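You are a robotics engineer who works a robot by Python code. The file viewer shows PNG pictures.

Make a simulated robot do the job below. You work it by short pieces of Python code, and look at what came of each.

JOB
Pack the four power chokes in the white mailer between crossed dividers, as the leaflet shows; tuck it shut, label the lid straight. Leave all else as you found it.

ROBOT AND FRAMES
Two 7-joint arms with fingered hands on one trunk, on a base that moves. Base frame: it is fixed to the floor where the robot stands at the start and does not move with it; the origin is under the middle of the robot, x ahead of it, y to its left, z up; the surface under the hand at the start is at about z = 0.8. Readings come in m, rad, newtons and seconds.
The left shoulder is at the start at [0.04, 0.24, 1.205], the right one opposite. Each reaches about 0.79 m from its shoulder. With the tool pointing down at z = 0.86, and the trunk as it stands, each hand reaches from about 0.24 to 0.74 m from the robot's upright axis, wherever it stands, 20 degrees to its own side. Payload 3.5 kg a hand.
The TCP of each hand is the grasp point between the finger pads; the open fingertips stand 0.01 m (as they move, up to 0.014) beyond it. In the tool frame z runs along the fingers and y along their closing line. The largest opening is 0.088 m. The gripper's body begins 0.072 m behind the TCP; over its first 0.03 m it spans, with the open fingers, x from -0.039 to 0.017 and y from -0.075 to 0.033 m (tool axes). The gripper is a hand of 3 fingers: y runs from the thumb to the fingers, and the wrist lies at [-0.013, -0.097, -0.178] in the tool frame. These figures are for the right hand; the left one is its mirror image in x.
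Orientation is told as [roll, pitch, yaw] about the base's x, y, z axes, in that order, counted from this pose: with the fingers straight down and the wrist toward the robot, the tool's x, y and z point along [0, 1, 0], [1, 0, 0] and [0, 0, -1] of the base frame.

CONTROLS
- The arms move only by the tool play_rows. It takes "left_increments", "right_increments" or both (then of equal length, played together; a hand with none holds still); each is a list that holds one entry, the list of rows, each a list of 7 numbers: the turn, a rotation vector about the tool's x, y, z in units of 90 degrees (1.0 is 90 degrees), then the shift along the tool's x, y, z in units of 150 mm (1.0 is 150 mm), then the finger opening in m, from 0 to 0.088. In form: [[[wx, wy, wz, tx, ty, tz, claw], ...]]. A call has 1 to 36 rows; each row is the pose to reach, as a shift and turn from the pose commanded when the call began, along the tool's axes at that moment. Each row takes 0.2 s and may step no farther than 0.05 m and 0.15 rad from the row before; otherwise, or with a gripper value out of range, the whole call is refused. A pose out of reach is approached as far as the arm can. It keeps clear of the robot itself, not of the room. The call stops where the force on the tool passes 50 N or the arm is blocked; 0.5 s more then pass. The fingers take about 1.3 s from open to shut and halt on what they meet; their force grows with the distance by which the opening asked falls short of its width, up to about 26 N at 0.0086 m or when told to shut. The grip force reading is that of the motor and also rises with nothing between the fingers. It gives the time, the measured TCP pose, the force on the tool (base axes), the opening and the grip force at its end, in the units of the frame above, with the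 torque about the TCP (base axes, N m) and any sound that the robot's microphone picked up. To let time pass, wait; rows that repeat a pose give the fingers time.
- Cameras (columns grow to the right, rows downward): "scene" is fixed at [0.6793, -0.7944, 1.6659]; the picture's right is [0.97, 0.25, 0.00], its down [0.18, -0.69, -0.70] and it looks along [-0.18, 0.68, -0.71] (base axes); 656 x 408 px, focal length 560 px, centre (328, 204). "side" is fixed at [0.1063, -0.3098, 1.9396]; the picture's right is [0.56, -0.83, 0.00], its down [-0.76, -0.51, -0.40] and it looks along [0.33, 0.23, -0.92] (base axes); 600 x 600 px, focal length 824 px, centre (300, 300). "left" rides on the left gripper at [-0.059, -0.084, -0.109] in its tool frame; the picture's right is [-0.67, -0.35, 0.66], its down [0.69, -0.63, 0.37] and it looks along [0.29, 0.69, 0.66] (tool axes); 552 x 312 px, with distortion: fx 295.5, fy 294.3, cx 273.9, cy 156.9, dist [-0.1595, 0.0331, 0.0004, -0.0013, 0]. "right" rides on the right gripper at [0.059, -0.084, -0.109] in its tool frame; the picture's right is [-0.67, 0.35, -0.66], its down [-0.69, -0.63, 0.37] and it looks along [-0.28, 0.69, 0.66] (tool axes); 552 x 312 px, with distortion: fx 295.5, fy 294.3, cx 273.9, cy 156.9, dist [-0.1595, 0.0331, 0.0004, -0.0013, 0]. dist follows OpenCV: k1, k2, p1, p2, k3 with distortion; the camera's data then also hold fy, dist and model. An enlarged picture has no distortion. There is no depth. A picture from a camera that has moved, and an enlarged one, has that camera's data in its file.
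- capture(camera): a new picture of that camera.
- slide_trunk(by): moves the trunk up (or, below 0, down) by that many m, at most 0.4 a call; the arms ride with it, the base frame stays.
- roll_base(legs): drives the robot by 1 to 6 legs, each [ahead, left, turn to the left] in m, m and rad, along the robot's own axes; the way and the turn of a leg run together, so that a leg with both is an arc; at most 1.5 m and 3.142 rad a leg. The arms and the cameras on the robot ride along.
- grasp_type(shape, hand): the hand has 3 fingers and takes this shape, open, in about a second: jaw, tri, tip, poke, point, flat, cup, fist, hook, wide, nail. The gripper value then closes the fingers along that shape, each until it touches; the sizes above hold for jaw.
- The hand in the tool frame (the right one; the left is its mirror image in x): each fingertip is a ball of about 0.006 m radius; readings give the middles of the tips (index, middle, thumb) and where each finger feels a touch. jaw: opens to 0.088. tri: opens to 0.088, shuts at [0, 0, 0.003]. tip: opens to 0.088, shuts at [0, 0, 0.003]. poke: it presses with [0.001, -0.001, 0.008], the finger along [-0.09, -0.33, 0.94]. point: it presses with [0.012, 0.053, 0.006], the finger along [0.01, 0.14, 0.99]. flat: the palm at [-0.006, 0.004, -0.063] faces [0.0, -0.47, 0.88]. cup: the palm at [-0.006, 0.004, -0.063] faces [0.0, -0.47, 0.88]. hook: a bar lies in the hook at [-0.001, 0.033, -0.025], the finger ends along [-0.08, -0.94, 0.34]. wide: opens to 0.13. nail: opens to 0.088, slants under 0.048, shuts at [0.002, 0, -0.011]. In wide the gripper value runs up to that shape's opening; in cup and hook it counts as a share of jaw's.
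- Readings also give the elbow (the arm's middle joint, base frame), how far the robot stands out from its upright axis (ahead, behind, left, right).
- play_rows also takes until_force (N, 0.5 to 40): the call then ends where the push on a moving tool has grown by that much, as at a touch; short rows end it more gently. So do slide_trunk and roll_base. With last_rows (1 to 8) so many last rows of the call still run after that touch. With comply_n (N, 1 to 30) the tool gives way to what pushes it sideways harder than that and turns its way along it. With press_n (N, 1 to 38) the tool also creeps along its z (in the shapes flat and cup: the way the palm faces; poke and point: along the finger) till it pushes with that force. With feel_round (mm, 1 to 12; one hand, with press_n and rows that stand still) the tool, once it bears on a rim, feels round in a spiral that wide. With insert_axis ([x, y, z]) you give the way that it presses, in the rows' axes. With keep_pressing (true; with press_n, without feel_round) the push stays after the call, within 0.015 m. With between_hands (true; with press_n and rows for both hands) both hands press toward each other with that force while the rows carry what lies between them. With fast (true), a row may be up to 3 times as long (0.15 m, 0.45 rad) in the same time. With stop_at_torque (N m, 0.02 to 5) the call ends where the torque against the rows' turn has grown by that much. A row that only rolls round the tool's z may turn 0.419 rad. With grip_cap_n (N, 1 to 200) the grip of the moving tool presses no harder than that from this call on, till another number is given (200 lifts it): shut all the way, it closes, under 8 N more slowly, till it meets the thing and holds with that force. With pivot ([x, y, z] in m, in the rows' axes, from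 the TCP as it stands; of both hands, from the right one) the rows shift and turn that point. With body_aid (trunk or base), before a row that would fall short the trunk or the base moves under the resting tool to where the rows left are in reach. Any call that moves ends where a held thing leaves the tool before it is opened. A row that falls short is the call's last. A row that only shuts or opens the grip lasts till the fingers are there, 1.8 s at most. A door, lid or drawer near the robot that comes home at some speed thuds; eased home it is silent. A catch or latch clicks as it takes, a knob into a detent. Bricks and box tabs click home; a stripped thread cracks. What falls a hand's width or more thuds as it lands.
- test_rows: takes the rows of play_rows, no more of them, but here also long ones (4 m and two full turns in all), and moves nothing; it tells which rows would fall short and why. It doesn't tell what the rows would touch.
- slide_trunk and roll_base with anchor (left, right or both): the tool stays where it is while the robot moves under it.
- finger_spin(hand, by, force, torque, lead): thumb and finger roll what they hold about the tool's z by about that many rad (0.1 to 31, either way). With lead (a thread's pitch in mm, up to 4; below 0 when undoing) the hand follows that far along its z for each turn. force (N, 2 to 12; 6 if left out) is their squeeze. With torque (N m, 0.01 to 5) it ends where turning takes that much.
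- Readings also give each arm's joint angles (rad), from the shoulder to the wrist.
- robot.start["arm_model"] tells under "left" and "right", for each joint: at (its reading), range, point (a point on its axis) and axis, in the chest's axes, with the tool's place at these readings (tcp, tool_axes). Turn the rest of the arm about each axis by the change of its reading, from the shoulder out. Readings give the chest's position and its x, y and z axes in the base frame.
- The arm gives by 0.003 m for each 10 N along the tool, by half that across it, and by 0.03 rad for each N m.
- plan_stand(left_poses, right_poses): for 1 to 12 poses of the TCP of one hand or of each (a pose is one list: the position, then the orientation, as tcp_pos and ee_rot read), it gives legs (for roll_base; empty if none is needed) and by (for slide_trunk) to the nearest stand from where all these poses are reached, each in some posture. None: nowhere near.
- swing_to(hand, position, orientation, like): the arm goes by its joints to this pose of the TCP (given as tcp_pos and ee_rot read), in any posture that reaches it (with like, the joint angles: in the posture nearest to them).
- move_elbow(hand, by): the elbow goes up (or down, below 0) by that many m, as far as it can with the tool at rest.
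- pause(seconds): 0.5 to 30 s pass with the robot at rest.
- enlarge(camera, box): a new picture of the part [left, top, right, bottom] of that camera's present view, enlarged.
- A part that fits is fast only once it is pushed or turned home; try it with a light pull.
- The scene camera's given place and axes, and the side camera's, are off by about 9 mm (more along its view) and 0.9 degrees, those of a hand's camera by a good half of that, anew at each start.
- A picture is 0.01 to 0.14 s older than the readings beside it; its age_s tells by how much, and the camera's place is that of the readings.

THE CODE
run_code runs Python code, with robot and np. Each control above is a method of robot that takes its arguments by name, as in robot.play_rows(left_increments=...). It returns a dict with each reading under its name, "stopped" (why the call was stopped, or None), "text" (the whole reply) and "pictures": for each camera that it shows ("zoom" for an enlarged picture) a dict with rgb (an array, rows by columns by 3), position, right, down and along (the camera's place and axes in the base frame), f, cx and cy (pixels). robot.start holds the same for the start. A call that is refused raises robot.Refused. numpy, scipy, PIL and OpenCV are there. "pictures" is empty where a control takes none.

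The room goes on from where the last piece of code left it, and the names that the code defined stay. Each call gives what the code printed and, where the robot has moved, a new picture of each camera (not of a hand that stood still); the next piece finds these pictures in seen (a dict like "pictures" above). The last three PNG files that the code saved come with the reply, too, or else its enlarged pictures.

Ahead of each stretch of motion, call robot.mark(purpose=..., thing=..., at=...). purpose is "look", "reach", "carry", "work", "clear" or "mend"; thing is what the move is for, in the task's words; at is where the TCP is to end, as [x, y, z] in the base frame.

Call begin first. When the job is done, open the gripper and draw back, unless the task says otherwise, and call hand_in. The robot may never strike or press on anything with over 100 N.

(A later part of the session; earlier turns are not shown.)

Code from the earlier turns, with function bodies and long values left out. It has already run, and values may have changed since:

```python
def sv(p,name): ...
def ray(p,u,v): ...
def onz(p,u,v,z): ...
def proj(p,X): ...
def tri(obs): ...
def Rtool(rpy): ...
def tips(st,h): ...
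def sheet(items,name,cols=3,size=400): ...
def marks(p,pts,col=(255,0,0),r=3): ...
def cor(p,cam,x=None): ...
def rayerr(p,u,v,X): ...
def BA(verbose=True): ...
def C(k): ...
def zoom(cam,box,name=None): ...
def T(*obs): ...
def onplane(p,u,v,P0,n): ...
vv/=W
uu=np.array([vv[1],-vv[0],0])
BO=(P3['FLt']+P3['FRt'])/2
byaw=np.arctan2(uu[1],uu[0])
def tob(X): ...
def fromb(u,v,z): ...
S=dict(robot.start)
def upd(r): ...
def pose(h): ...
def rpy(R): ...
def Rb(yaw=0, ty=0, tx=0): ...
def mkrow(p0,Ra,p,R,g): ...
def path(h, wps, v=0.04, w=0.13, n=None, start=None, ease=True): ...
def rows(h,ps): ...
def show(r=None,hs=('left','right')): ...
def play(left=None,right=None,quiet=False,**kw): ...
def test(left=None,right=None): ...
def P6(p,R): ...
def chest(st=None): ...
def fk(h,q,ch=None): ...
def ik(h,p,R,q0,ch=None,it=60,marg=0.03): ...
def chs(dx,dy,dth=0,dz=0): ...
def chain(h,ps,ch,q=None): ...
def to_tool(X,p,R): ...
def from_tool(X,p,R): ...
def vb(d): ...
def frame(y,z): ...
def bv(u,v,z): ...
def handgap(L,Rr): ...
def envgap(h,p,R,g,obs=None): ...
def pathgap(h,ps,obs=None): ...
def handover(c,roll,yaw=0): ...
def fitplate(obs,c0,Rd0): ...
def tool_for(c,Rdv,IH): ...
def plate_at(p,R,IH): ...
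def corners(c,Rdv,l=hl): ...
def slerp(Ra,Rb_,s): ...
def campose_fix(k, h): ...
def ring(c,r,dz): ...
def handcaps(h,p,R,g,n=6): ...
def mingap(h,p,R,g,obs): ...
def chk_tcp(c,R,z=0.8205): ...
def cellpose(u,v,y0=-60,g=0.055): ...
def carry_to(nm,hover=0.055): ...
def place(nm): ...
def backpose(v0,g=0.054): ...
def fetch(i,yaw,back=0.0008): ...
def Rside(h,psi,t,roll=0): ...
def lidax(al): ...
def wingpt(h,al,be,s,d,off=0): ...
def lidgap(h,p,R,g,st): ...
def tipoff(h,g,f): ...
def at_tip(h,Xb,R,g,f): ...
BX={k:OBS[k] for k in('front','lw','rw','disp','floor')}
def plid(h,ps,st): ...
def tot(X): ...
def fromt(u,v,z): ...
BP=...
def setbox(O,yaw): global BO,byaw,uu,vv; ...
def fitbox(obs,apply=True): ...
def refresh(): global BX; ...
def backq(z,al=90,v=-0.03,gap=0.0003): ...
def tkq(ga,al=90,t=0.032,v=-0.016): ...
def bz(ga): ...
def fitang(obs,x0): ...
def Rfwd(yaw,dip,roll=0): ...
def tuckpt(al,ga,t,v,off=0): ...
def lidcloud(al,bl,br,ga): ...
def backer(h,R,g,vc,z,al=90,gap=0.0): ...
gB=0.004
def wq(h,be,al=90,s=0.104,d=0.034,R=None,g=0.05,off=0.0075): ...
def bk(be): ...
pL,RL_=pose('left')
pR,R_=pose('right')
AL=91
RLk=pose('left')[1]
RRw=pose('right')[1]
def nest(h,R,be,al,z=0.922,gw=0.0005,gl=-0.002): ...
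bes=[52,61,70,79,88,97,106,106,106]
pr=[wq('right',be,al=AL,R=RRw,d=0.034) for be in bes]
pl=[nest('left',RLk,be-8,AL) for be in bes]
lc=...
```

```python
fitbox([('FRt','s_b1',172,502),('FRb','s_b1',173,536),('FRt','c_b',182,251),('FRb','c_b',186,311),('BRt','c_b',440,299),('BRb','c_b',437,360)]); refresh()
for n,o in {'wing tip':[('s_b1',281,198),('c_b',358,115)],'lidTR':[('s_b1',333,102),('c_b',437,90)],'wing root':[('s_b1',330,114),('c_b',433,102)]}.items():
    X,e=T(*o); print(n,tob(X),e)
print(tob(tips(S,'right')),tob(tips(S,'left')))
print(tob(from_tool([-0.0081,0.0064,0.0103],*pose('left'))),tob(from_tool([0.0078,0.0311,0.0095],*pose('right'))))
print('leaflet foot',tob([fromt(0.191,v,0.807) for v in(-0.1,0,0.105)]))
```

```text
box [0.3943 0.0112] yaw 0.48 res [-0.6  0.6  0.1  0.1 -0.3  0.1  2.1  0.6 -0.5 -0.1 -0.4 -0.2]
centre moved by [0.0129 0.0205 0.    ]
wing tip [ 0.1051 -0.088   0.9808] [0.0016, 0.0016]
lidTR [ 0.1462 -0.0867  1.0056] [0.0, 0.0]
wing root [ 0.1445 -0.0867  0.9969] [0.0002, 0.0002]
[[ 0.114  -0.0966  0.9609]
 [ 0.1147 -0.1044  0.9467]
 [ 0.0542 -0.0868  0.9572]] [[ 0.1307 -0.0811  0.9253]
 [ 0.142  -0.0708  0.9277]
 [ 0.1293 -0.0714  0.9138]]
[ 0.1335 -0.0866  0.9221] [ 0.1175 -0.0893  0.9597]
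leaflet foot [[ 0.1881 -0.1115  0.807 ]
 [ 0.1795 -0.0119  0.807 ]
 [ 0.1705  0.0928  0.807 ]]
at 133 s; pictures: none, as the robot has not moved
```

```python
pL,RL_=pose('left'); pR,R_=pose('right'); bL,bR=tob(pL),tob(pR)
RRk=Rfwd(42,32); RLw=Rside('left',10,30)
b=backer('right',RRk,gB,0.078,0.922,al=90,gap=0.008)
w0=wq('left',0,R=RLw)[0]+0.016*uu
N=26
pl=path('left',[(pL+bv(-0.012,0.016,0),RL_,gB),(fromb(0.075,0.03,0.935),slerp(RL_,RLw,0.15),0.02),(fromb(0.075,0.13,0.958),slerp(RL_,RLw,0.6),0.05),(fromb(0.135,0.158,0.958),RLw,0.05),(w0+0.012*vv,RLw,0.05),(w0,RLw,0.05)],n=N)
pr=path('right',[(pR+bv(0.003,-0.018,0),R_,0.05),(pR+bv(-0.004,-0.042,0),R_,0.04),(fromb(0.06,-0.135,0.955),slerp(R_,RRk,0.2),0.02),(fromb(0.055,-0.06,0.945),slerp(R_,RRk,0.6),gB),(fromb(0.095,0.035,0.928),RRk,gB),b],n=N)
print(len(pl),len(pr))
for st in[(90,0,35,57),(93,0,55,57)]: print(plid('left',pl[3:],st),plid('right',pr[4:],st))
n=max(len(pl),len(pr))
print(pathgap('left',pl,BX),pathgap('right',pr,BX),min(handgap(pl[min(i,len(pl)-1)],pr[min(i,len(pr)-1)]) for i in range(n)))
t=test(left=pl,right=pr)
```

```text
26 26
{'lid': (32.2, 4), 'wl': (14.6, 5), 'wr': (68.4, 4), 'tuck': (37.2, 3)} {'lid': (8.1, 4), 'wl': (10.5, 4), 'wr': (28.4, 1), 'tuck': (37.9, 3)}
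{'lid': (31.0, 2), 'wl': (9.7, 5), 'wr': (71.0, 4), 'tuck': (44.3, 3)} {'lid': (12.4, 4), 'wl': (14.4, 4), 'wr': (30.5, 2), 'tuck': (42.5, 3)}
{'front': 0.036, 'lw': 0.037, 'rw': 0.058, 'floor': 0.087, 'disp': 0.1} {'front': 0.036, 'lw': 0.052, 'rw': 0.04, 'floor': 0.087, 'disp': 0.063} 0.0169132273675769
every row is in reach
left fingertips at the last pose, as now bent (base frame): [[0.544, 0.127, 0.96], [0.545, 0.134, 0.948], [0.53, 0.127, 0.955]]
right fingertips at the last pose, as now bent (base frame): [[0.523, 0.109, 0.945], [0.534, 0.099, 0.947], [0.503, 0.083, 0.893]]
at 133 s; pictures: scene, side
```

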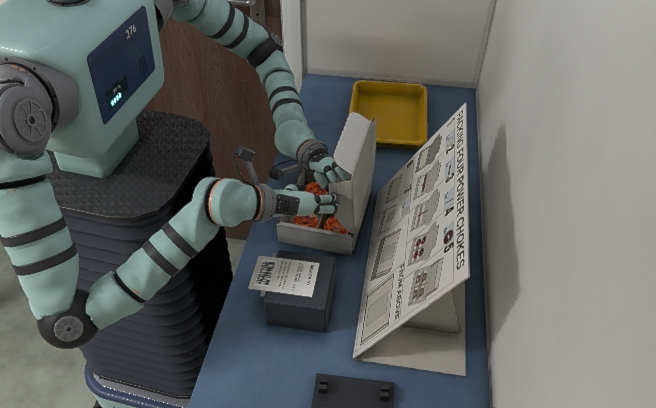

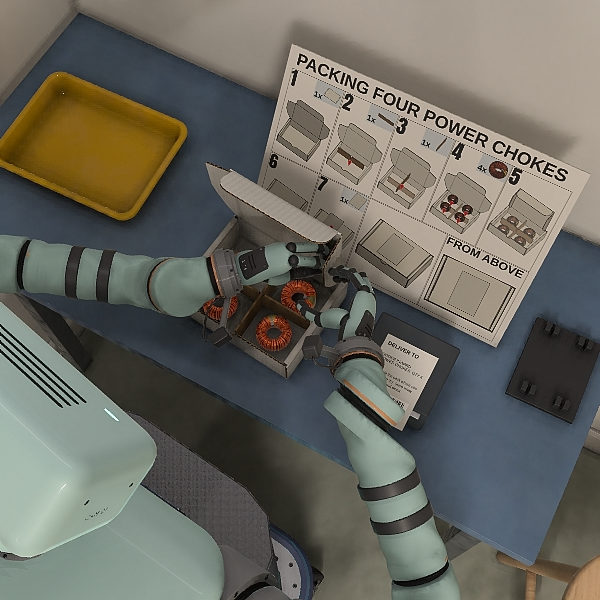

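```python
robot.mark(purpose='reach',thing='left wing of the mailer lid',at=[float(a) for a in w0])
r=play(left=pl,right=pr); print(S['right_joint angles'],S['left_joint angles'])
zoom('scene',[260,130,400,270],'c_b'); zoom('side',[170,140,390,380],'s_b1'); zoom('left',[150,60,450,312],'l_b')
lc=[fromb(*x) for x in(*[wingpt('right',90,g,0.126,0.0435) for g in(15,30,45,60)],wingpt('left',90,0,0.126,0.0435),tuckpt(90,0,0,-0.0875),tuckpt(90,0,0,0.0875),BP['FLt'],BP['FRt'],BP['BRt'],BP['FRb'],BP['BLt'])]
for k in('c_b','s_b1','l_b'): marks(C(k),lc).save(k+'.png')
```

```text
stopped: None t 139.5
left box [0.1443 0.12   0.9574] pos [0.5376 0.1324 0.9574] rpy [-60.2  -0.3  10.6] F [0.4, 0.6, -0.1] w 0.0499 gf 0.0
right box [0.1186 0.0809 0.9213] pos [0.5122 0.0931 0.9213] rpy [ -0.1 -58.2  43. ] F [-0.1, 0.2, 0.2] w 0.0079 gf 3.5
  | left joints allow a turn about the tool's z of: [6.283, -2.269]
  | right joints allow a turn about the tool's z of: [0.0, -3.142]
[0.372, -0.037, -0.754, 1.499, -0.974, -0.159, 1.208] [0.677, 1.335, -1.051, 1.955, -0.049, -0.15, 2.639]
at 139 s; pictures: scene, right, left, side, c_b.png, s_b1.png, l_b.png
```

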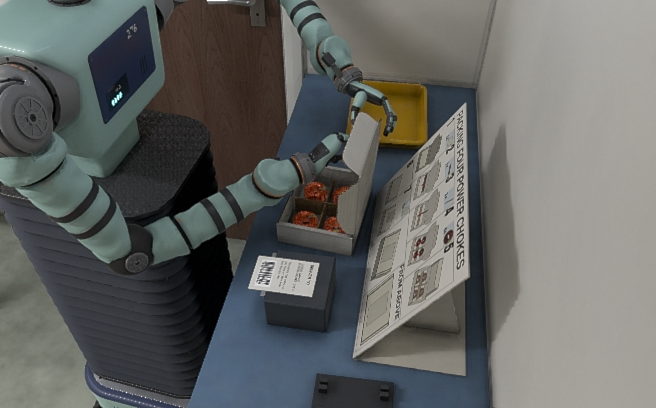

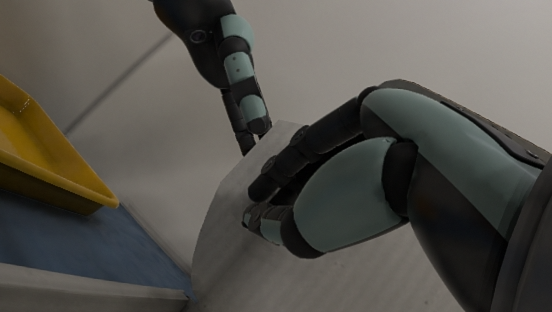

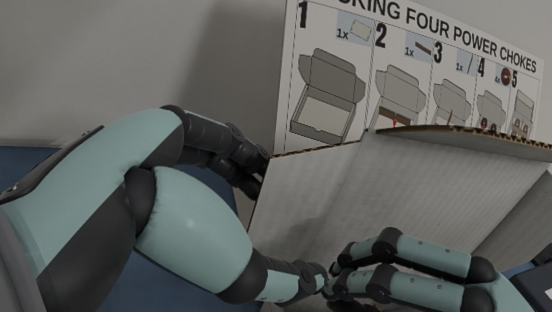

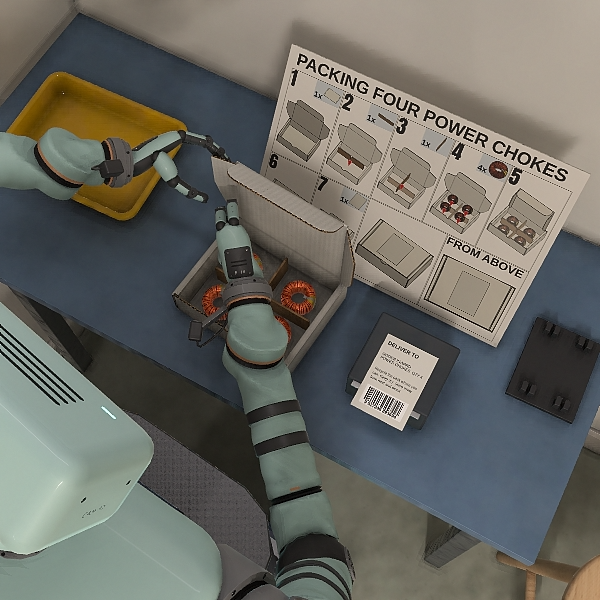

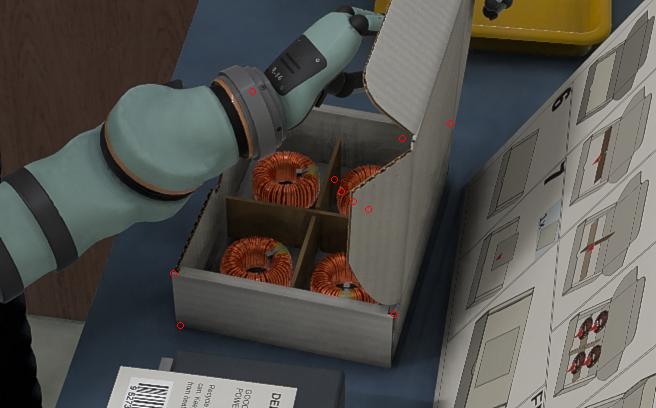

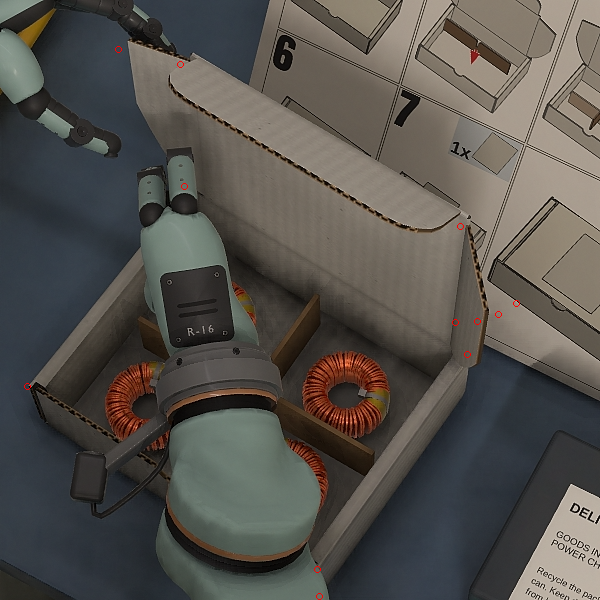

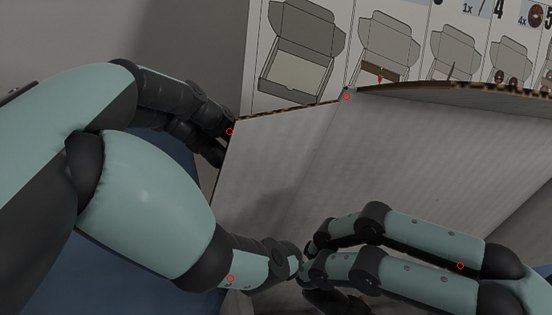

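```python
fitbox([('FLt','s_b1',31,386),('FRt','c_b',172,277),('FRb','c_b',176,331),('BRt','c_b',393,317),('BRb','c_b',390,368),('BRt','s_b1',467,368)]); refresh()
for n,o in {'wing tip R':[('s_b1',486,310),('c_b',350,193)],'lidTR':[('s_b1',468,213),('c_b',415,138)],'wing tip L':[('s_b1',129,41),('l_b',234,121)],'lidTL':[('s_b1',191,55),('l_b',343,88)]}.items():
    X,e=T(*o); print(n,tob(X),e)
AL=92.0
RRk=pose('right')[1]; RLw=pose('left')[1]
def nest(h,R,be,al,z=0.922,gw=0.0005,gl=-0.002):
    sg=-1 if h=='left' else 1; hw_=('right' if h=='left' else 'left'); vc=0.082
    for _ in range(40):
        b=backer(h,R,gB,sg*vc,z,al=al,gap=gl)
        a,ra=handcaps(h,*b,n=8); a=tob(a); o=wingpt(hw_,al,be,0,0); m=wingpt(hw_,al,be,0,0,1)-o; wd=wingpt(hw_,al,be,0,1)-o
        dd=(a-o)@wd; k=(dd>0.004)&(dd<0.046)
        gap=(-(a[k]-o)@m-ra[k]-0.0015).min() if k.any() else 1
        if gap>=gw: break
        vc-=0.0008
    return b
bes=[-4,0,8,18,29,40,51,62,72,72]
pl=[wq('left',be,al=AL,R=RLw) for be in bes]
pr=[nest('right',RRk,max(be-14,20),AL) for be in bes]
pL,RL_=pose('left'); pR,R_=pose('right'); pl[0]=((pL+pl[0][0])/2,RLw,0.05); pr[0]=((pR+2*pr[0][0])/3,RRk,gB)
print(tob(pL),tob(pR)); print(np.c_[tob([a[0] for a in pl]),tob([a[0] for a in pr])],min(handgap(a,b_) for a,b_ in zip(pl,pr)))
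t=test(left=pl,right=pr)
```

```text
box [0.3935 0.009 ] yaw 0.02 res [-0.1  1.5 -1.3 -1.   0.7 -2.4 -1.6  0.6 -1.2  1.3  2.3 -4.7]
centre moved by [0.0118 0.0177 0.    ]
wing tip R [ 0.1302 -0.1163  0.9839] [0.001, 0.001]
lidTR [ 0.1621 -0.0834  1.0069] [0.0001, 0.0001]
wing tip L [0.1595 0.132  0.9827] [0.0005, 0.0005]
lidTL [0.1604 0.0894 1.005 ] [0.0004, 0.0004]
[0.1441 0.1234 0.9574] [0.1187 0.0841 0.9213]
[[0.1396 0.1218 0.957  0.1296 0.0828 0.9218]
 [0.1327 0.1208 0.9567 0.135  0.0822 0.922 ]
 [0.1279 0.1215 0.9568 0.135  0.0822 0.922 ]
 [0.1219 0.1215 0.957  0.135  0.0822 0.922 ]
 [0.1153 0.1202 0.9573 0.135  0.0822 0.922 ]
 [0.1091 0.1177 0.9575 0.135  0.0822 0.922 ]
 [0.1035 0.114  0.9577 0.135  0.0822 0.922 ]
 [0.0988 0.1094 0.9579 0.135  0.0822 0.922 ]
 [0.0952 0.1044 0.958  0.135  0.0814 0.922 ]
 [0.0952 0.1044 0.958  0.135  0.0814 0.922 ]] 0.00807393804900889
every row is in reach
left fingertips at the last pose, as now bent (base frame): [[0.52, 0.112, 0.961], [0.519, 0.12, 0.948], [0.458, 0.104, 0.956]]
right fingertips at the last pose, as now bent (base frame): [[0.53, 0.098, 0.928], [0.54, 0.089, 0.928], [0.528, 0.089, 0.917]]
at 139 s; pictures: scene, side
```

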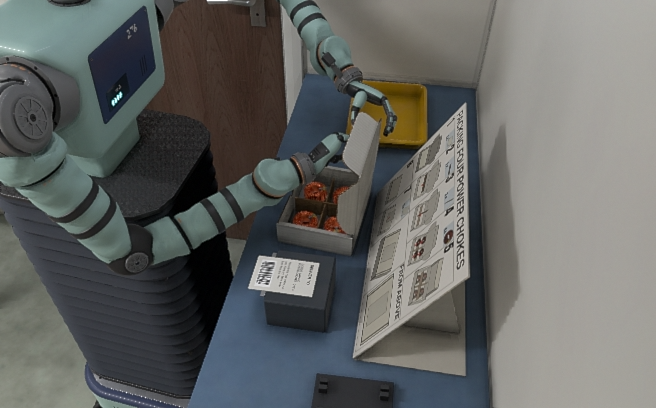

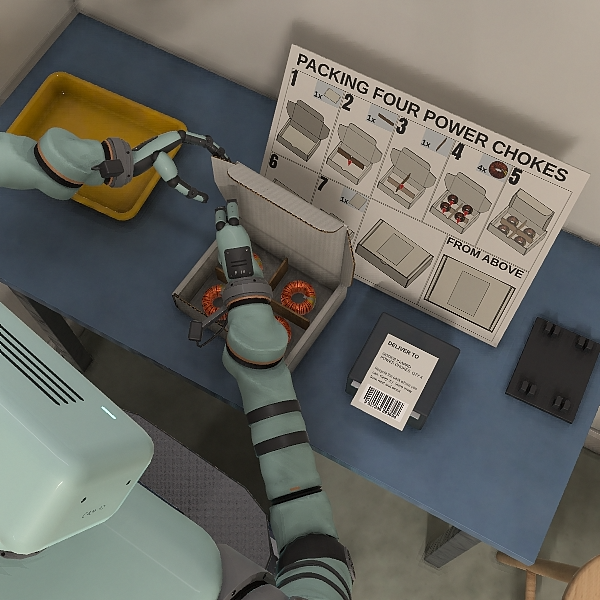

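```python
setbox(BO+0.002*vv,byaw+np.radians(0.3)); refresh()
pl=[wq('left',be,al=AL,R=RLw) for be in bes]
pr=[nest('right',RRk,max(be-14,20),AL) for be in bes]
pl[0]=((pL+pl[0][0])/2,RLw,0.05); pr[0]=((pR+2*pr[0][0])/3,RRk,gB)
robot.mark(purpose='work',thing='left wing of the mailer lid',at=[float(a) for a in wq('left',95,al=AL,R=RLw)[0]])
r=play(left=pl,right=pr)
zoom('scene',[260,130,400,270],'c_b'); zoom('side',[170,140,390,380],'s_b1'); zoom('left',[150,60,450,312],'l_b')
lc=[fromb(*x) for x in(*[wingpt('left',90,g,0.126,0.0435) for g in(30,45,60,75)],tuckpt(90,0,0,-0.0875),tuckpt(90,0,0,0.0875),BP['FLt'],BP['FRt'],BP['BRt'],BP['FRb'],BP['BLt'])]
for k in('c_b','s_b1','l_b'): marks(C(k),lc).save(k+'.png')
```

```text
stopped: None t 141.9
left box [0.0962 0.1048 0.9592] pos [0.4891 0.1163 0.9592] rpy [-60.2  -0.3  11. ] F [2.4, 3.1, -1.1] w 0.0513 gf 0.1
right box [0.1357 0.0807 0.9225] pos [0.5287 0.0925 0.9225] rpy [ -0.2 -58.3  43.1] F [-3.0, -0.4, 0.4] w 0.0078 gf 3.8
  | left_touch: [[-0.0069, 0.031, 0.0058], -, -]
  | right_touch: [[0.0081, 0.0056, 0.0096], [-0.0138, 0.0226, -0.0006], -]
  | left joints allow a turn about the tool's z of: [6.283, -2.269]
  | right joints allow a turn about the tool's z of: [0.0, -3.491]
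at 142 s; pictures: scene, right, left, side, c_b.png, s_b1.png, l_b.png
```

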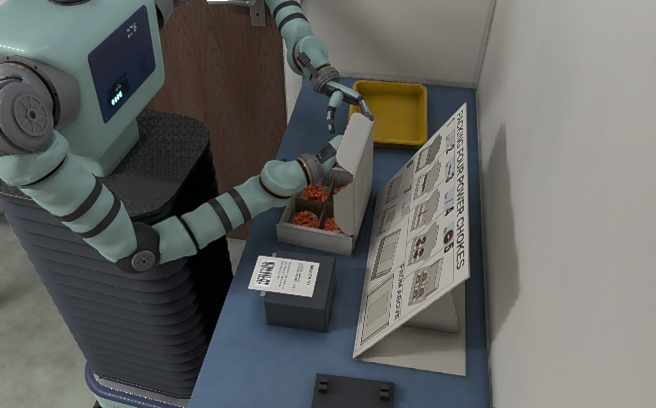

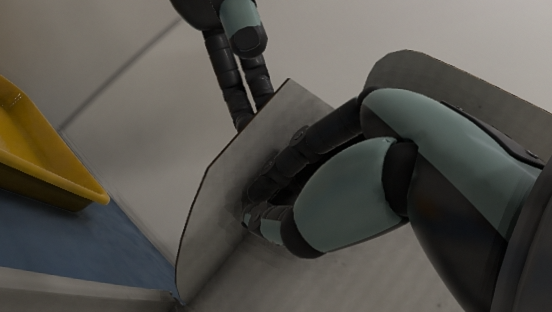

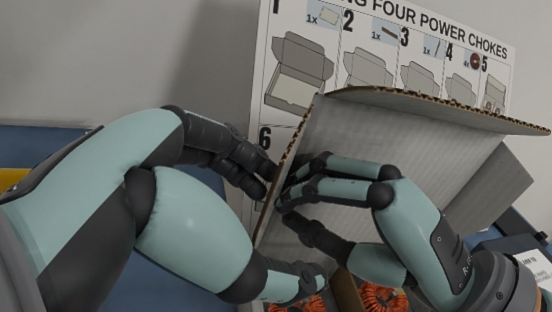

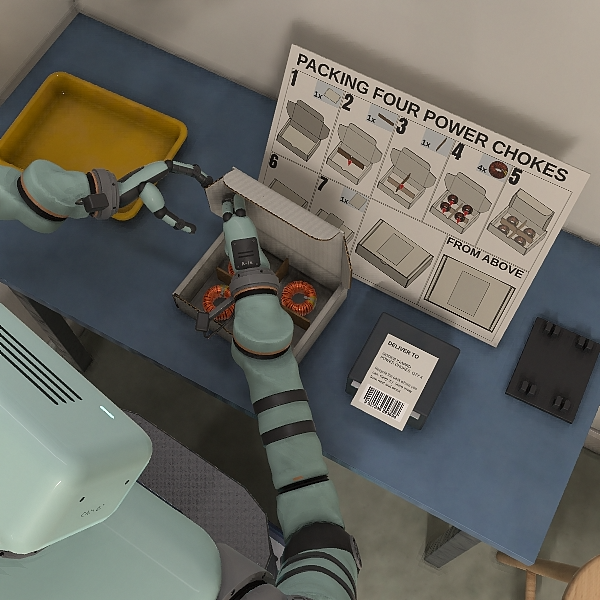

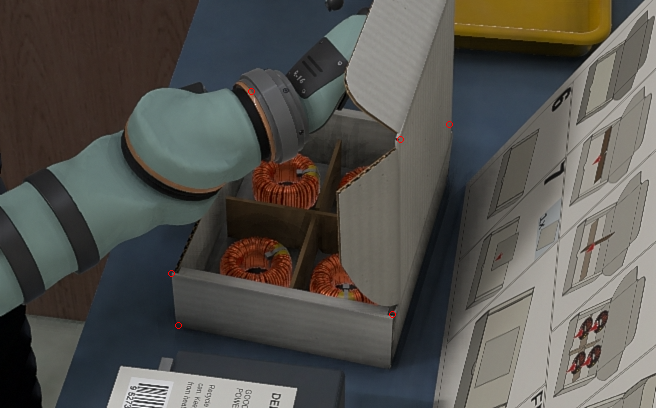

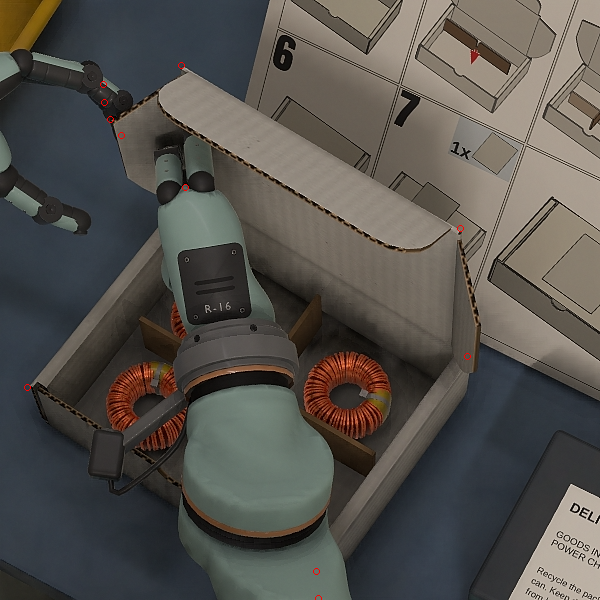

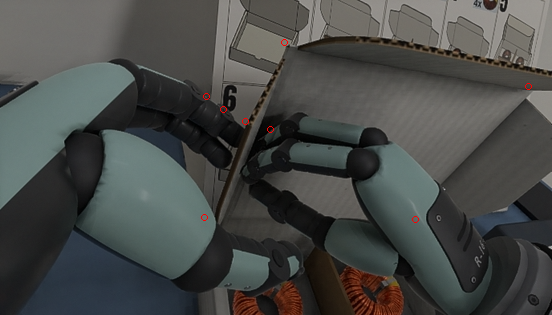

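```python
bes=[81,90,99,106,106]
pl=[wq('left',be,al=AL-1,R=RLw) for be in bes]
pr=[nest('right',RRk,be-8,AL-1) for be in bes]
print(np.c_[tob([a[0] for a in pl]),tob([a[0] for a in pr])],min(handgap(a,b_) for a,b_ in zip(pl,pr)))
r=play(left=pl,right=pr)
zoom('scene',[260,130,400,270],'c_b'); zoom('side',[170,140,390,380],'s_b1'); zoom('left',[150,60,450,312],'l_b')
lc=[fromb(*x) for x in(*[wingpt('left',90,g,0.126,0.0435) for g in(60,75,90,105)],tuckpt(90,0,0,-0.0875),tuckpt(90,0,0,0.0875),BP['FLt'],BP['FRt'],BP['BRt'],BP['FRb'],BP['BLt'])]
for k in('c_b','s_b1','l_b'): marks(C(k),lc).save(k+'.png')
```

```text
[[0.091  0.0997 0.9575 0.1335 0.0759 0.922 ]
 [0.0894 0.0945 0.9576 0.1335 0.0727 0.922 ]
 [0.0887 0.0891 0.9576 0.1335 0.0695 0.922 ]
 [0.0887 0.0848 0.9576 0.1335 0.0663 0.922 ]
 [0.0887 0.0848 0.9576 0.1335 0.0663 0.922 ]] 0.0033928770373926028
stopped: None t 143.4
left box [0.088  0.0872 0.9566] pos [0.481  0.0987 0.9566] rpy [-60.3   0.   10.7] F [2.2, 7.2, 0.7] w 0.0506 gf 0.0
right box [0.1327 0.0655 0.9232] pos [0.5258 0.0772 0.9232] rpy [ -0.5 -58.2  43.2] F [-4.0, -4.7, 1.0] w 0.0041 gf 0.1
  | left_touch: [[-0.0085, 0.0323, 0.0105], -, -]
  | right_touch: [[0.0071, 0.0065, 0.0067], [-0.0139, 0.0224, -0.0012], -]
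  | left joints allow a turn about the tool's z of: [6.283, -2.269]
  | right joints allow a turn about the tool's z of: [0.175, -3.491]
at 143 s; pictures: scene, right, left, side, c_b.png, s_b1.png, l_b.png
```

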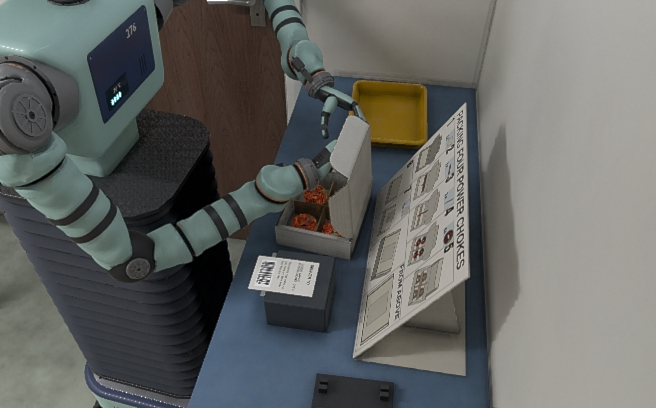

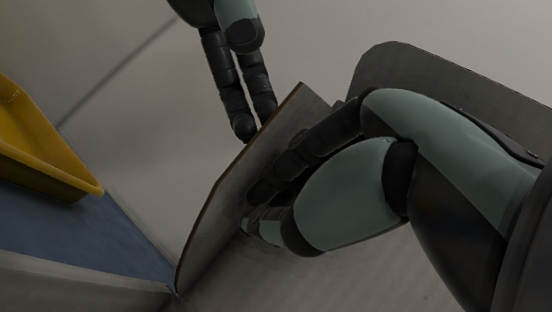

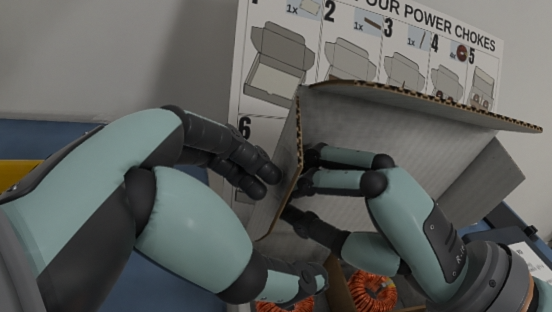

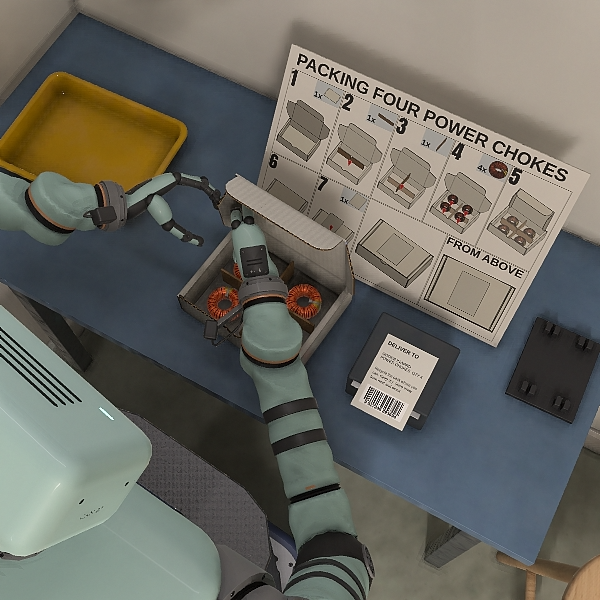

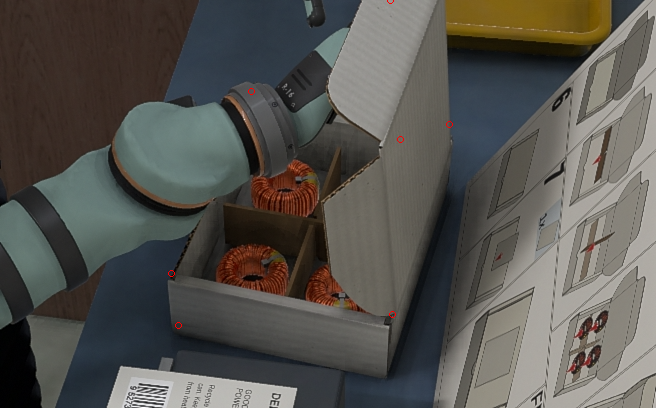

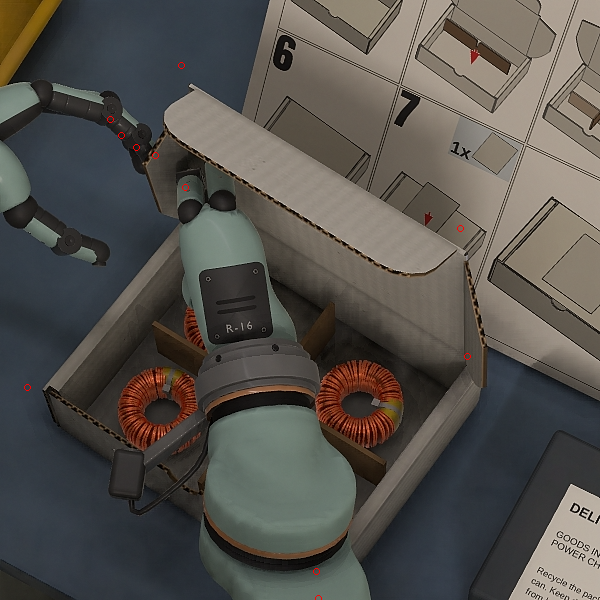

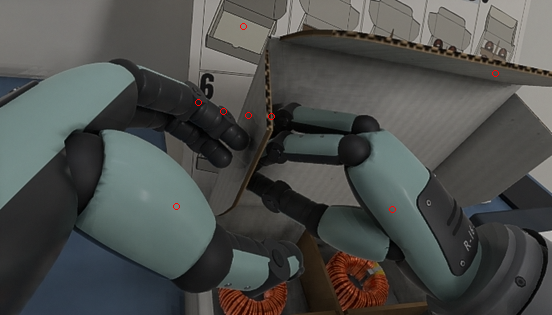

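```python
BP['FRb']=(0.001,-0.0995,0.801);BP['BRb']=(0.155,-0.0997,0.801);BP['FLb']=(0.001,0.099,0.801)
fitbox([('FLt','s_b1',45,391),('FRt','c_b',168,281),('FRb','c_b',172,336),('BRt','c_b',389,326),('BRb','c_b',386,377)]); refresh()
for n,o in {'lidTR':[('s_b1',464,252),('c_b',381,147)],'lidTL':[('s_b1',191,86),('l_b',269,39)],'wing tip L':[('s_b1',147,165),('l_b',268,131)]}.items():
    X,e=T(*o); print(n,tob(X),e)
pL,RL_=pose('left'); pR,R_=pose('right')
RRw=Rside('right',10,35); RLw=Rside('left',10,35)
SS,DD=0.108,0.031
wR=wq('right',44,al=92,s=SS,d=DD,R=RRw,off=0.0125); wL=wq('left',44,al=92,s=SS,d=DD,R=RLw,off=0.0125)
N=22
pl=path('left',[wq('left',80,al=88,s=0.106,d=0.033,R=RL_),wq('left',60,al=90,s=SS,d=DD,R=slerp(RL_,RLw,0.5),off=0.009),wL],n=6)
pr=path('right',[(pR+bv(-0.010,-0.010,0),R_,gB),(fromb(0.085,0.015,0.93),R_,gB),(fromb(0.055,-0.065,0.948),slerp(R_,RRw,0.4),0.02),(fromb(0.058,-0.135,0.96),slerp(R_,RRw,0.85),0.05),(wR[0]+bv(-0.008,-0.016,0),RRw,0.05),wR],n=N)
print(len(pl),len(pr))
for st in[(92,45,48,57)]: print(plid('left',pl[-1:],st),plid('right',pr[3:],st))
n=max(len(pl),len(pr))
print(pathgap('right',pr,BX),min(handgap(pl[min(i,len(pl)-1)],pr[min(i,len(pr)-1)]) for i in range(n)))
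def Rlow(h,al): return Rside(h,10,np.interp(al,[22,92],[48,35]))
lo={h:[wq(h,100,al=al,s=SS,d=DD,R=Rlow(h,al)) for al in np.arange(92,21,-10)] for h in('left','right')}
for h in lo:
    for q,al in zip(lo[h],np.arange(92,21,-10)):
        if al<45: print(h,al,tob(q[0]),envgap(h,*q,BX),lidgap(h,*q,(al,100,100,57)))
t=test(left=pl+[pl[-1]]*(n-len(pl))+lo['left'],right=pr+lo['right'])
```

```text
box [0.3946 0.003 ] yaw -0.55 res [-2.   0.1 -0.4  0.5  1.9 -0.2 -0.5  0.1 -0.1  2. ]
centre moved by [0.0122 0.0109 0.    ]
lidTR [ 0.143  -0.0858  1.0041] [0.0003, 0.0003]
lidTL [0.1434 0.086  1.0042] [0.0004, 0.0004]
wing tip L [0.1028 0.0877 0.9781] [0.0002, 0.0002]
6 22
{'lid': (26.0, 2), 'wl': (5.5, 2), 'wr': (199.0, 2), 'tuck': (47.2, 1)} {'lid': (26.0, 2), 'wl': (78.3, 4), 'wr': (7.1, 2), 'tuck': (47.2, 1)}
{'front': 0.036, 'lw': 0.057, 'rw': 0.037, 'floor': 0.087, 'disp': 0.053} 0.016298018961237407
left 42 [0.0199 0.0897 0.9031] {'front': 0.039, 'lw': 0.031, 'rw': 0.173, 'floor': 0.085, 'disp': 0.235} {'lid': (13.6, 1), 'wl': (0.0, 2), 'wr': (159.9, 8), 'tuck': (28.1, 0)}
left 32 [0.013  0.0897 0.8849] {'front': 0.025, 'lw': 0.013, 'rw': 0.17, 'floor': 0.067, 'disp': 0.235} {'lid': (11.7, 1), 'wl': (0.0, 2), 'wr': (159.8, 8), 'tuck': (21.0, 7)}
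left 22 [0.0094 0.0898 0.8658] {'front': 0.016, 'lw': -0.006, 'rw': 0.168, 'floor': 0.048, 'disp': 0.236} {'lid': (10.0, 1), 'wl': (-0.0, 2), 'wr': (159.9, 8), 'tuck': (12.8, 7)}
right 42 [ 0.0199 -0.0897  0.9031] {'front': 0.039, 'lw': 0.173, 'rw': 0.031, 'floor': 0.085, 'disp': 0.042} {'lid': (13.6, 1), 'wl': (159.9, 8), 'wr': (0.0, 2), 'tuck': (28.1, 0)}
right 32 [ 0.013  -0.0897  0.8849] {'front': 0.025, 'lw': 0.17, 'rw': 0.013, 'floor': 0.067, 'disp': 0.031} {'lid': (11.7, 1), 'wl': (159.8, 8), 'wr': (0.0, 2), 'tuck': (21.0, 7)}
right 22 [ 0.0094 -0.0898  0.8658] {'front': 0.016, 'lw': 0.168, 'rw': -0.006, 'floor': 0.048, 'disp': 0.02} {'lid': (10.0, 1), 'wl': (159.9, 8), 'wr': (-0.0, 2), 'tuck': (12.8, 7)}
every row is in reach
left fingertips at the last pose, as now bent (base frame): [[0.435, 0.089, 0.866], [0.434, 0.099, 0.856], [0.373, 0.083, 0.863]]
right fingertips at the last pose, as now bent (base frame): [[0.41, -0.082, 0.868], [0.411, -0.092, 0.857], [0.396, -0.082, 0.863]]
at 143 s; pictures: scene, side
```

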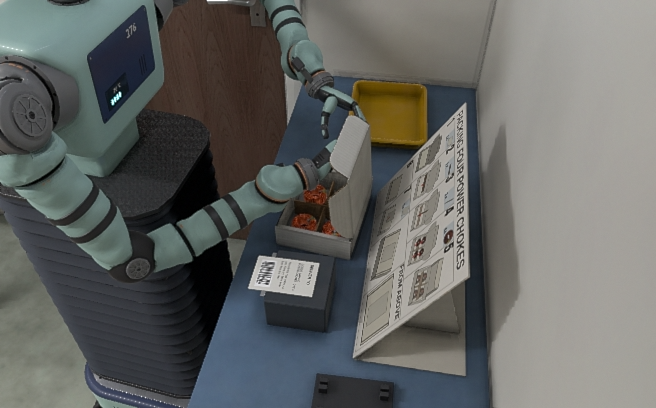

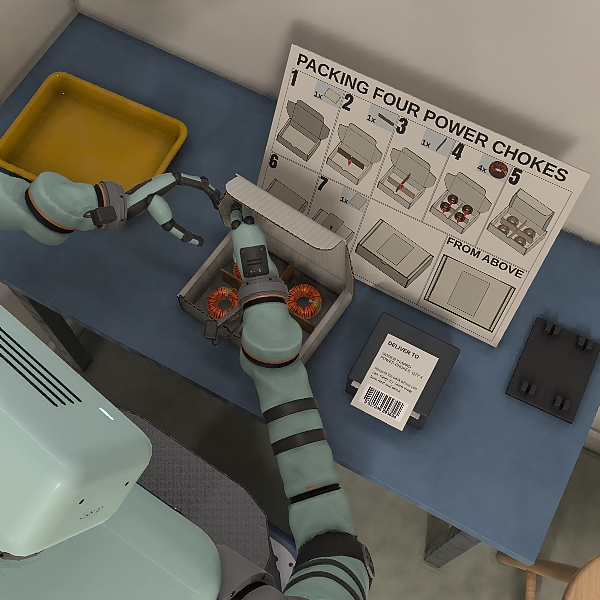

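```python
SS,DD=0.115,0.028
wR=wq('right',44,al=92,s=SS,d=DD,R=RRw,off=0.0125); wL=wq('left',44,al=92,s=SS,d=DD,R=RLw,off=0.0125)
pl=path('left',[wq('left',80,al=88,s=0.105,d=0.033,R=RL_),wq('left',58,al=90,s=0.107,d=0.032,R=slerp(RL_,RLw,0.5),off=0.009),wL],n=6)
pr=path('right',[(pR+bv(-0.008,-0.006,0),R_,gB),(fromb(0.085,0.015,0.93),R_,gB),(fromb(0.055,-0.065,0.95),slerp(R_,RRw,0.4),0.02),(fromb(0.06,-0.135,0.965),slerp(R_,RRw,0.85),0.05),(wR[0]+bv(-0.008,-0.018,0),RRw,0.05),wR],n=N)
pr=[(pR,R_,gB)]+pr
print(plid('right',pr[4:],(92,45,48,57)))
robot.mark(purpose='reach',thing='wings of the mailer lid',at=[float(a) for a in wR[0]])
r=play(left=pl,right=pr); print(S['right_joint angles'],S['left_joint angles'])
zoom('scene',[260,130,400,270],'c_b'); zoom('side',[170,140,390,400],'s_b1'); zoom('left',[150,60,450,312],'l_b')
lc=[fromb(*x) for x in(*[wingpt(h,92,g,0.126,0.0435) for g in(30,45,60) for h in('left','right')],tuckpt(92,0,0,-0.0875),tuckpt(92,0,0,0.0875),BP['FLt'],BP['FRt'],BP['BRt'],BP['FRb'],BP['BLt'])]
for k in('c_b','s_b1','l_b'): marks(C(k),lc).save(k+'.png')
```

```text
{'lid': (23.3, 2), 'wl': (76.8, 4), 'wr': (6.9, 2), 'tuck': (41.3, 1)}
stopped: None t 148.4
left box [0.1156 0.1131 0.9689] pos [0.5113 0.115  0.9689] rpy [-54.7   0.1   9.1] F [-0.2, -0.1, -0.8] w 0.0507 gf 0.1
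right box [ 0.117  -0.1139  0.9666] pos [ 0.5105 -0.112   0.9666] rpy [ 54.7   0.4 -10.1] F [0.1, 0.3, 0.3] w 0.0494 gf 0.0
  | left joints allow a turn about the tool's z of: [6.283, -2.269]
  | right joints allow a turn about the tool's z of: [1.047, -5.585]
[0.464, 0.648, -0.621, 2.112, 0.682, -1.042, 1.878] [0.808, 1.408, -1.18, 2.112, 0.164, -0.309, 2.525]
at 148 s; pictures: scene, right, left, side, c_b.png, s_b1.png, l_b.png
```

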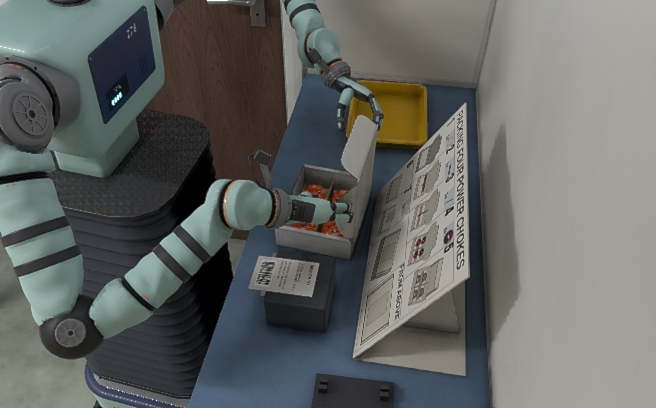

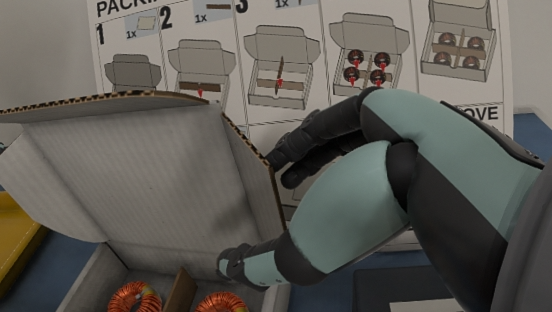

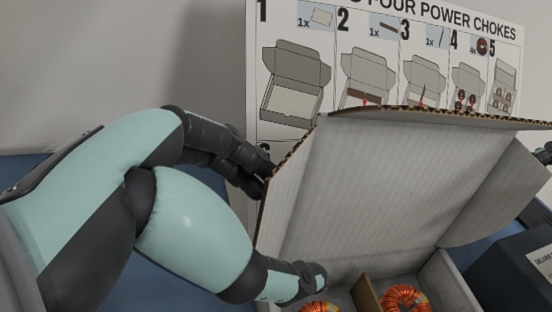

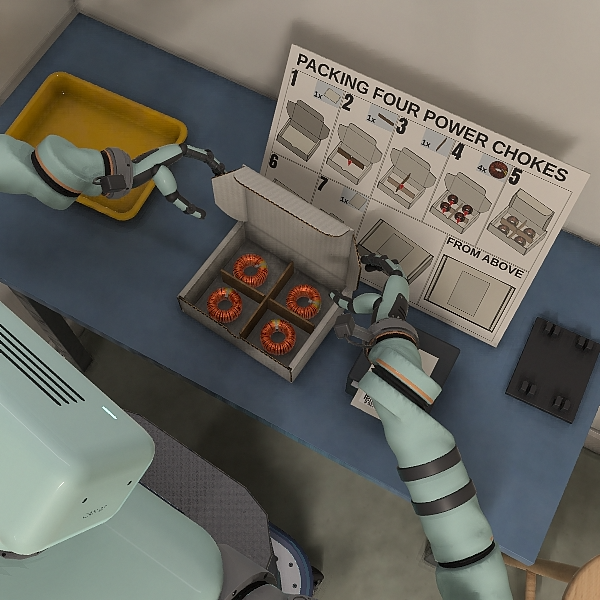

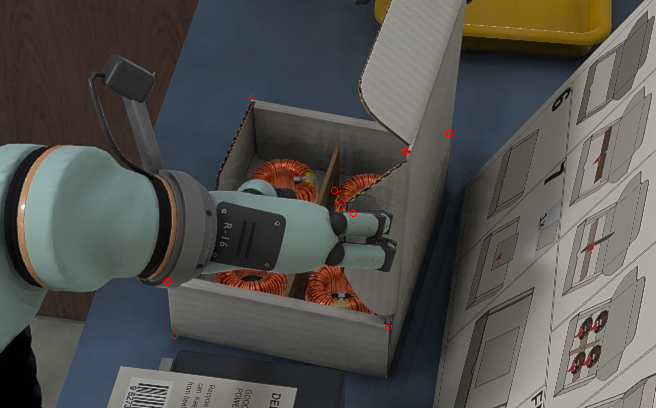

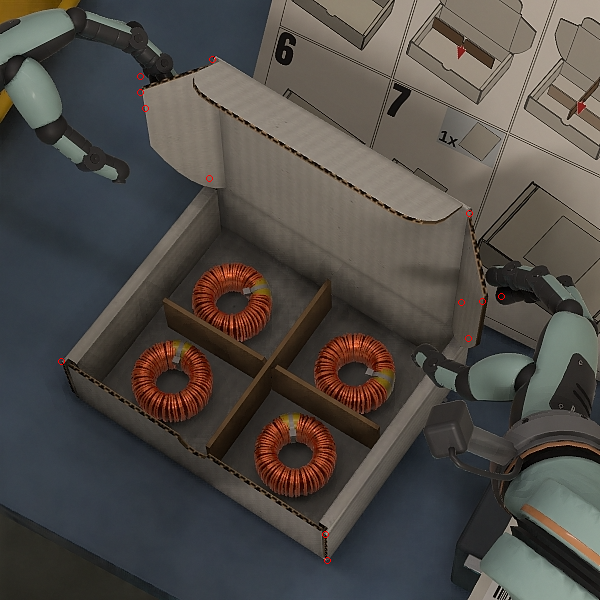

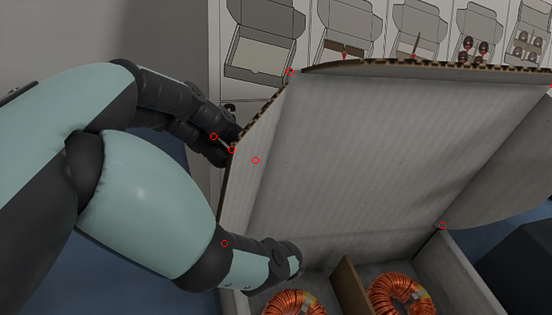

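```python
zoom('side',[170,215,360,405],'s_in')
for n,(u,v) in {'RL':(231,301),'RR':(355,374),'FL':(173,381),'FR':(295,455)}.items(): print(n,tob(onz(C('s_b1'),u,v,0.816)))
for n,(u,v) in {'long L':(165,300),'long R':(378,428),'short back':(329,282),'short front':(210,446)}.items(): print(n,tob(onz(C('s_b1'),u,v,0.8445)))
lc=[fromb(*x) for x in(BP['FLt'],BP['FRt'],BP['BRt'],BP['FRb'],BP['BLt'],(0.004,0.0905,0.857),(0.004,-0.0905,0.857),(0.151,0.0905,0.857),(0.151,-0.0905,0.857),(0.001,0.011,0.857),(0.001,-0.011,0.857))]
marks(C('s_in'),lc,r=2).save('s_in.png')
```

```text
RL [0.1065 0.0498 0.816 ]
RR [ 0.1097 -0.0457  0.816 ]
FL [0.0398 0.0473 0.816 ]
FR [ 0.0427 -0.0458  0.816 ]
long L [0.0734 0.0757 0.8445]
long R [ 0.0779 -0.0844  0.8445]
short back [ 0.1427 -0.0028  0.8445]
short front [ 0.0096 -0.0061  0.8445]
at 148 s; pictures: s_in.png
```

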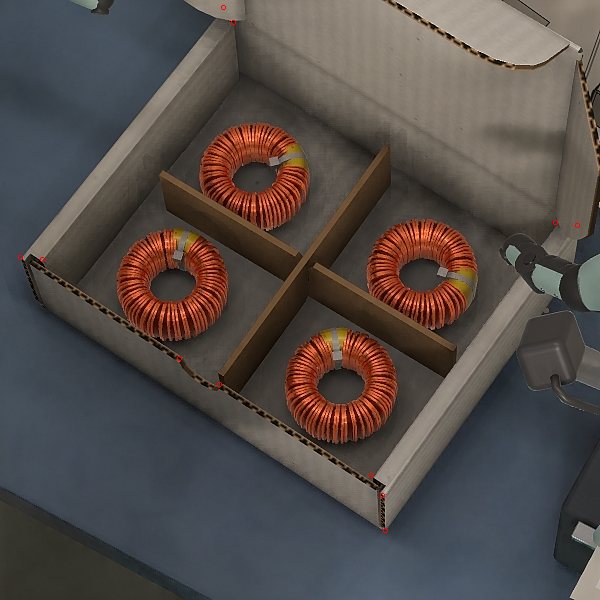

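```python
fitbox([('FLt','s_in',23,256),('FRt','s_in',386,491),('FRb','s_in',385,528),('FLt','c_b',251,100),('BRt','c_b',389,326),('BRb','c_b',386,377),((0.001,0.011,0.857),'s_in',180,360),((0.001,-0.011,0.857),'s_in',222,381)]); refresh()
zoom('side',[220,315,265,360],'s_g1'); zoom('side',[295,305,340,350],'s_g2'); zoom('side',[270,245,315,290],'s_g3')
th_=np.linspace(-0.03,0.03,13)
marks(C('s_g1'),[fromb(u,v,0.8445) for u in(0.004,0.007,0.010) for v in np.linspace(-0.012,0.004,5)]+[fromb(0.004,v,0.857) for v in th_],r=2).save('s_g1.png')
marks(C('s_g2'),[fromb(u,v,0.8445) for v in(-0.0905,-0.0875,-0.0845,-0.0815) for u in np.linspace(0.068,0.088,5)]+[fromb(0.078+v,-0.0905,0.857) for v in th_],r=2).save('s_g2.png')
marks(C('s_g3'),[fromb(u,v,0.8445) for u in(0.151,0.147,0.143) for v in np.linspace(-0.012,0.004,5)],r=2).save('s_g3.png')
```

```text
box [0.3951 0.0029] yaw -0.27 res [-0.9  0.6 -0.8  1.1  0.7  0.5  0.6 -1.   0.7 -0.3  1.1  1.7  0.3 -1.2 -0.6  1.1]
centre moved by [0.0128 0.0111 0.    ]
at 148 s; pictures: s_g1.png, s_g2.png, s_g3.png
```

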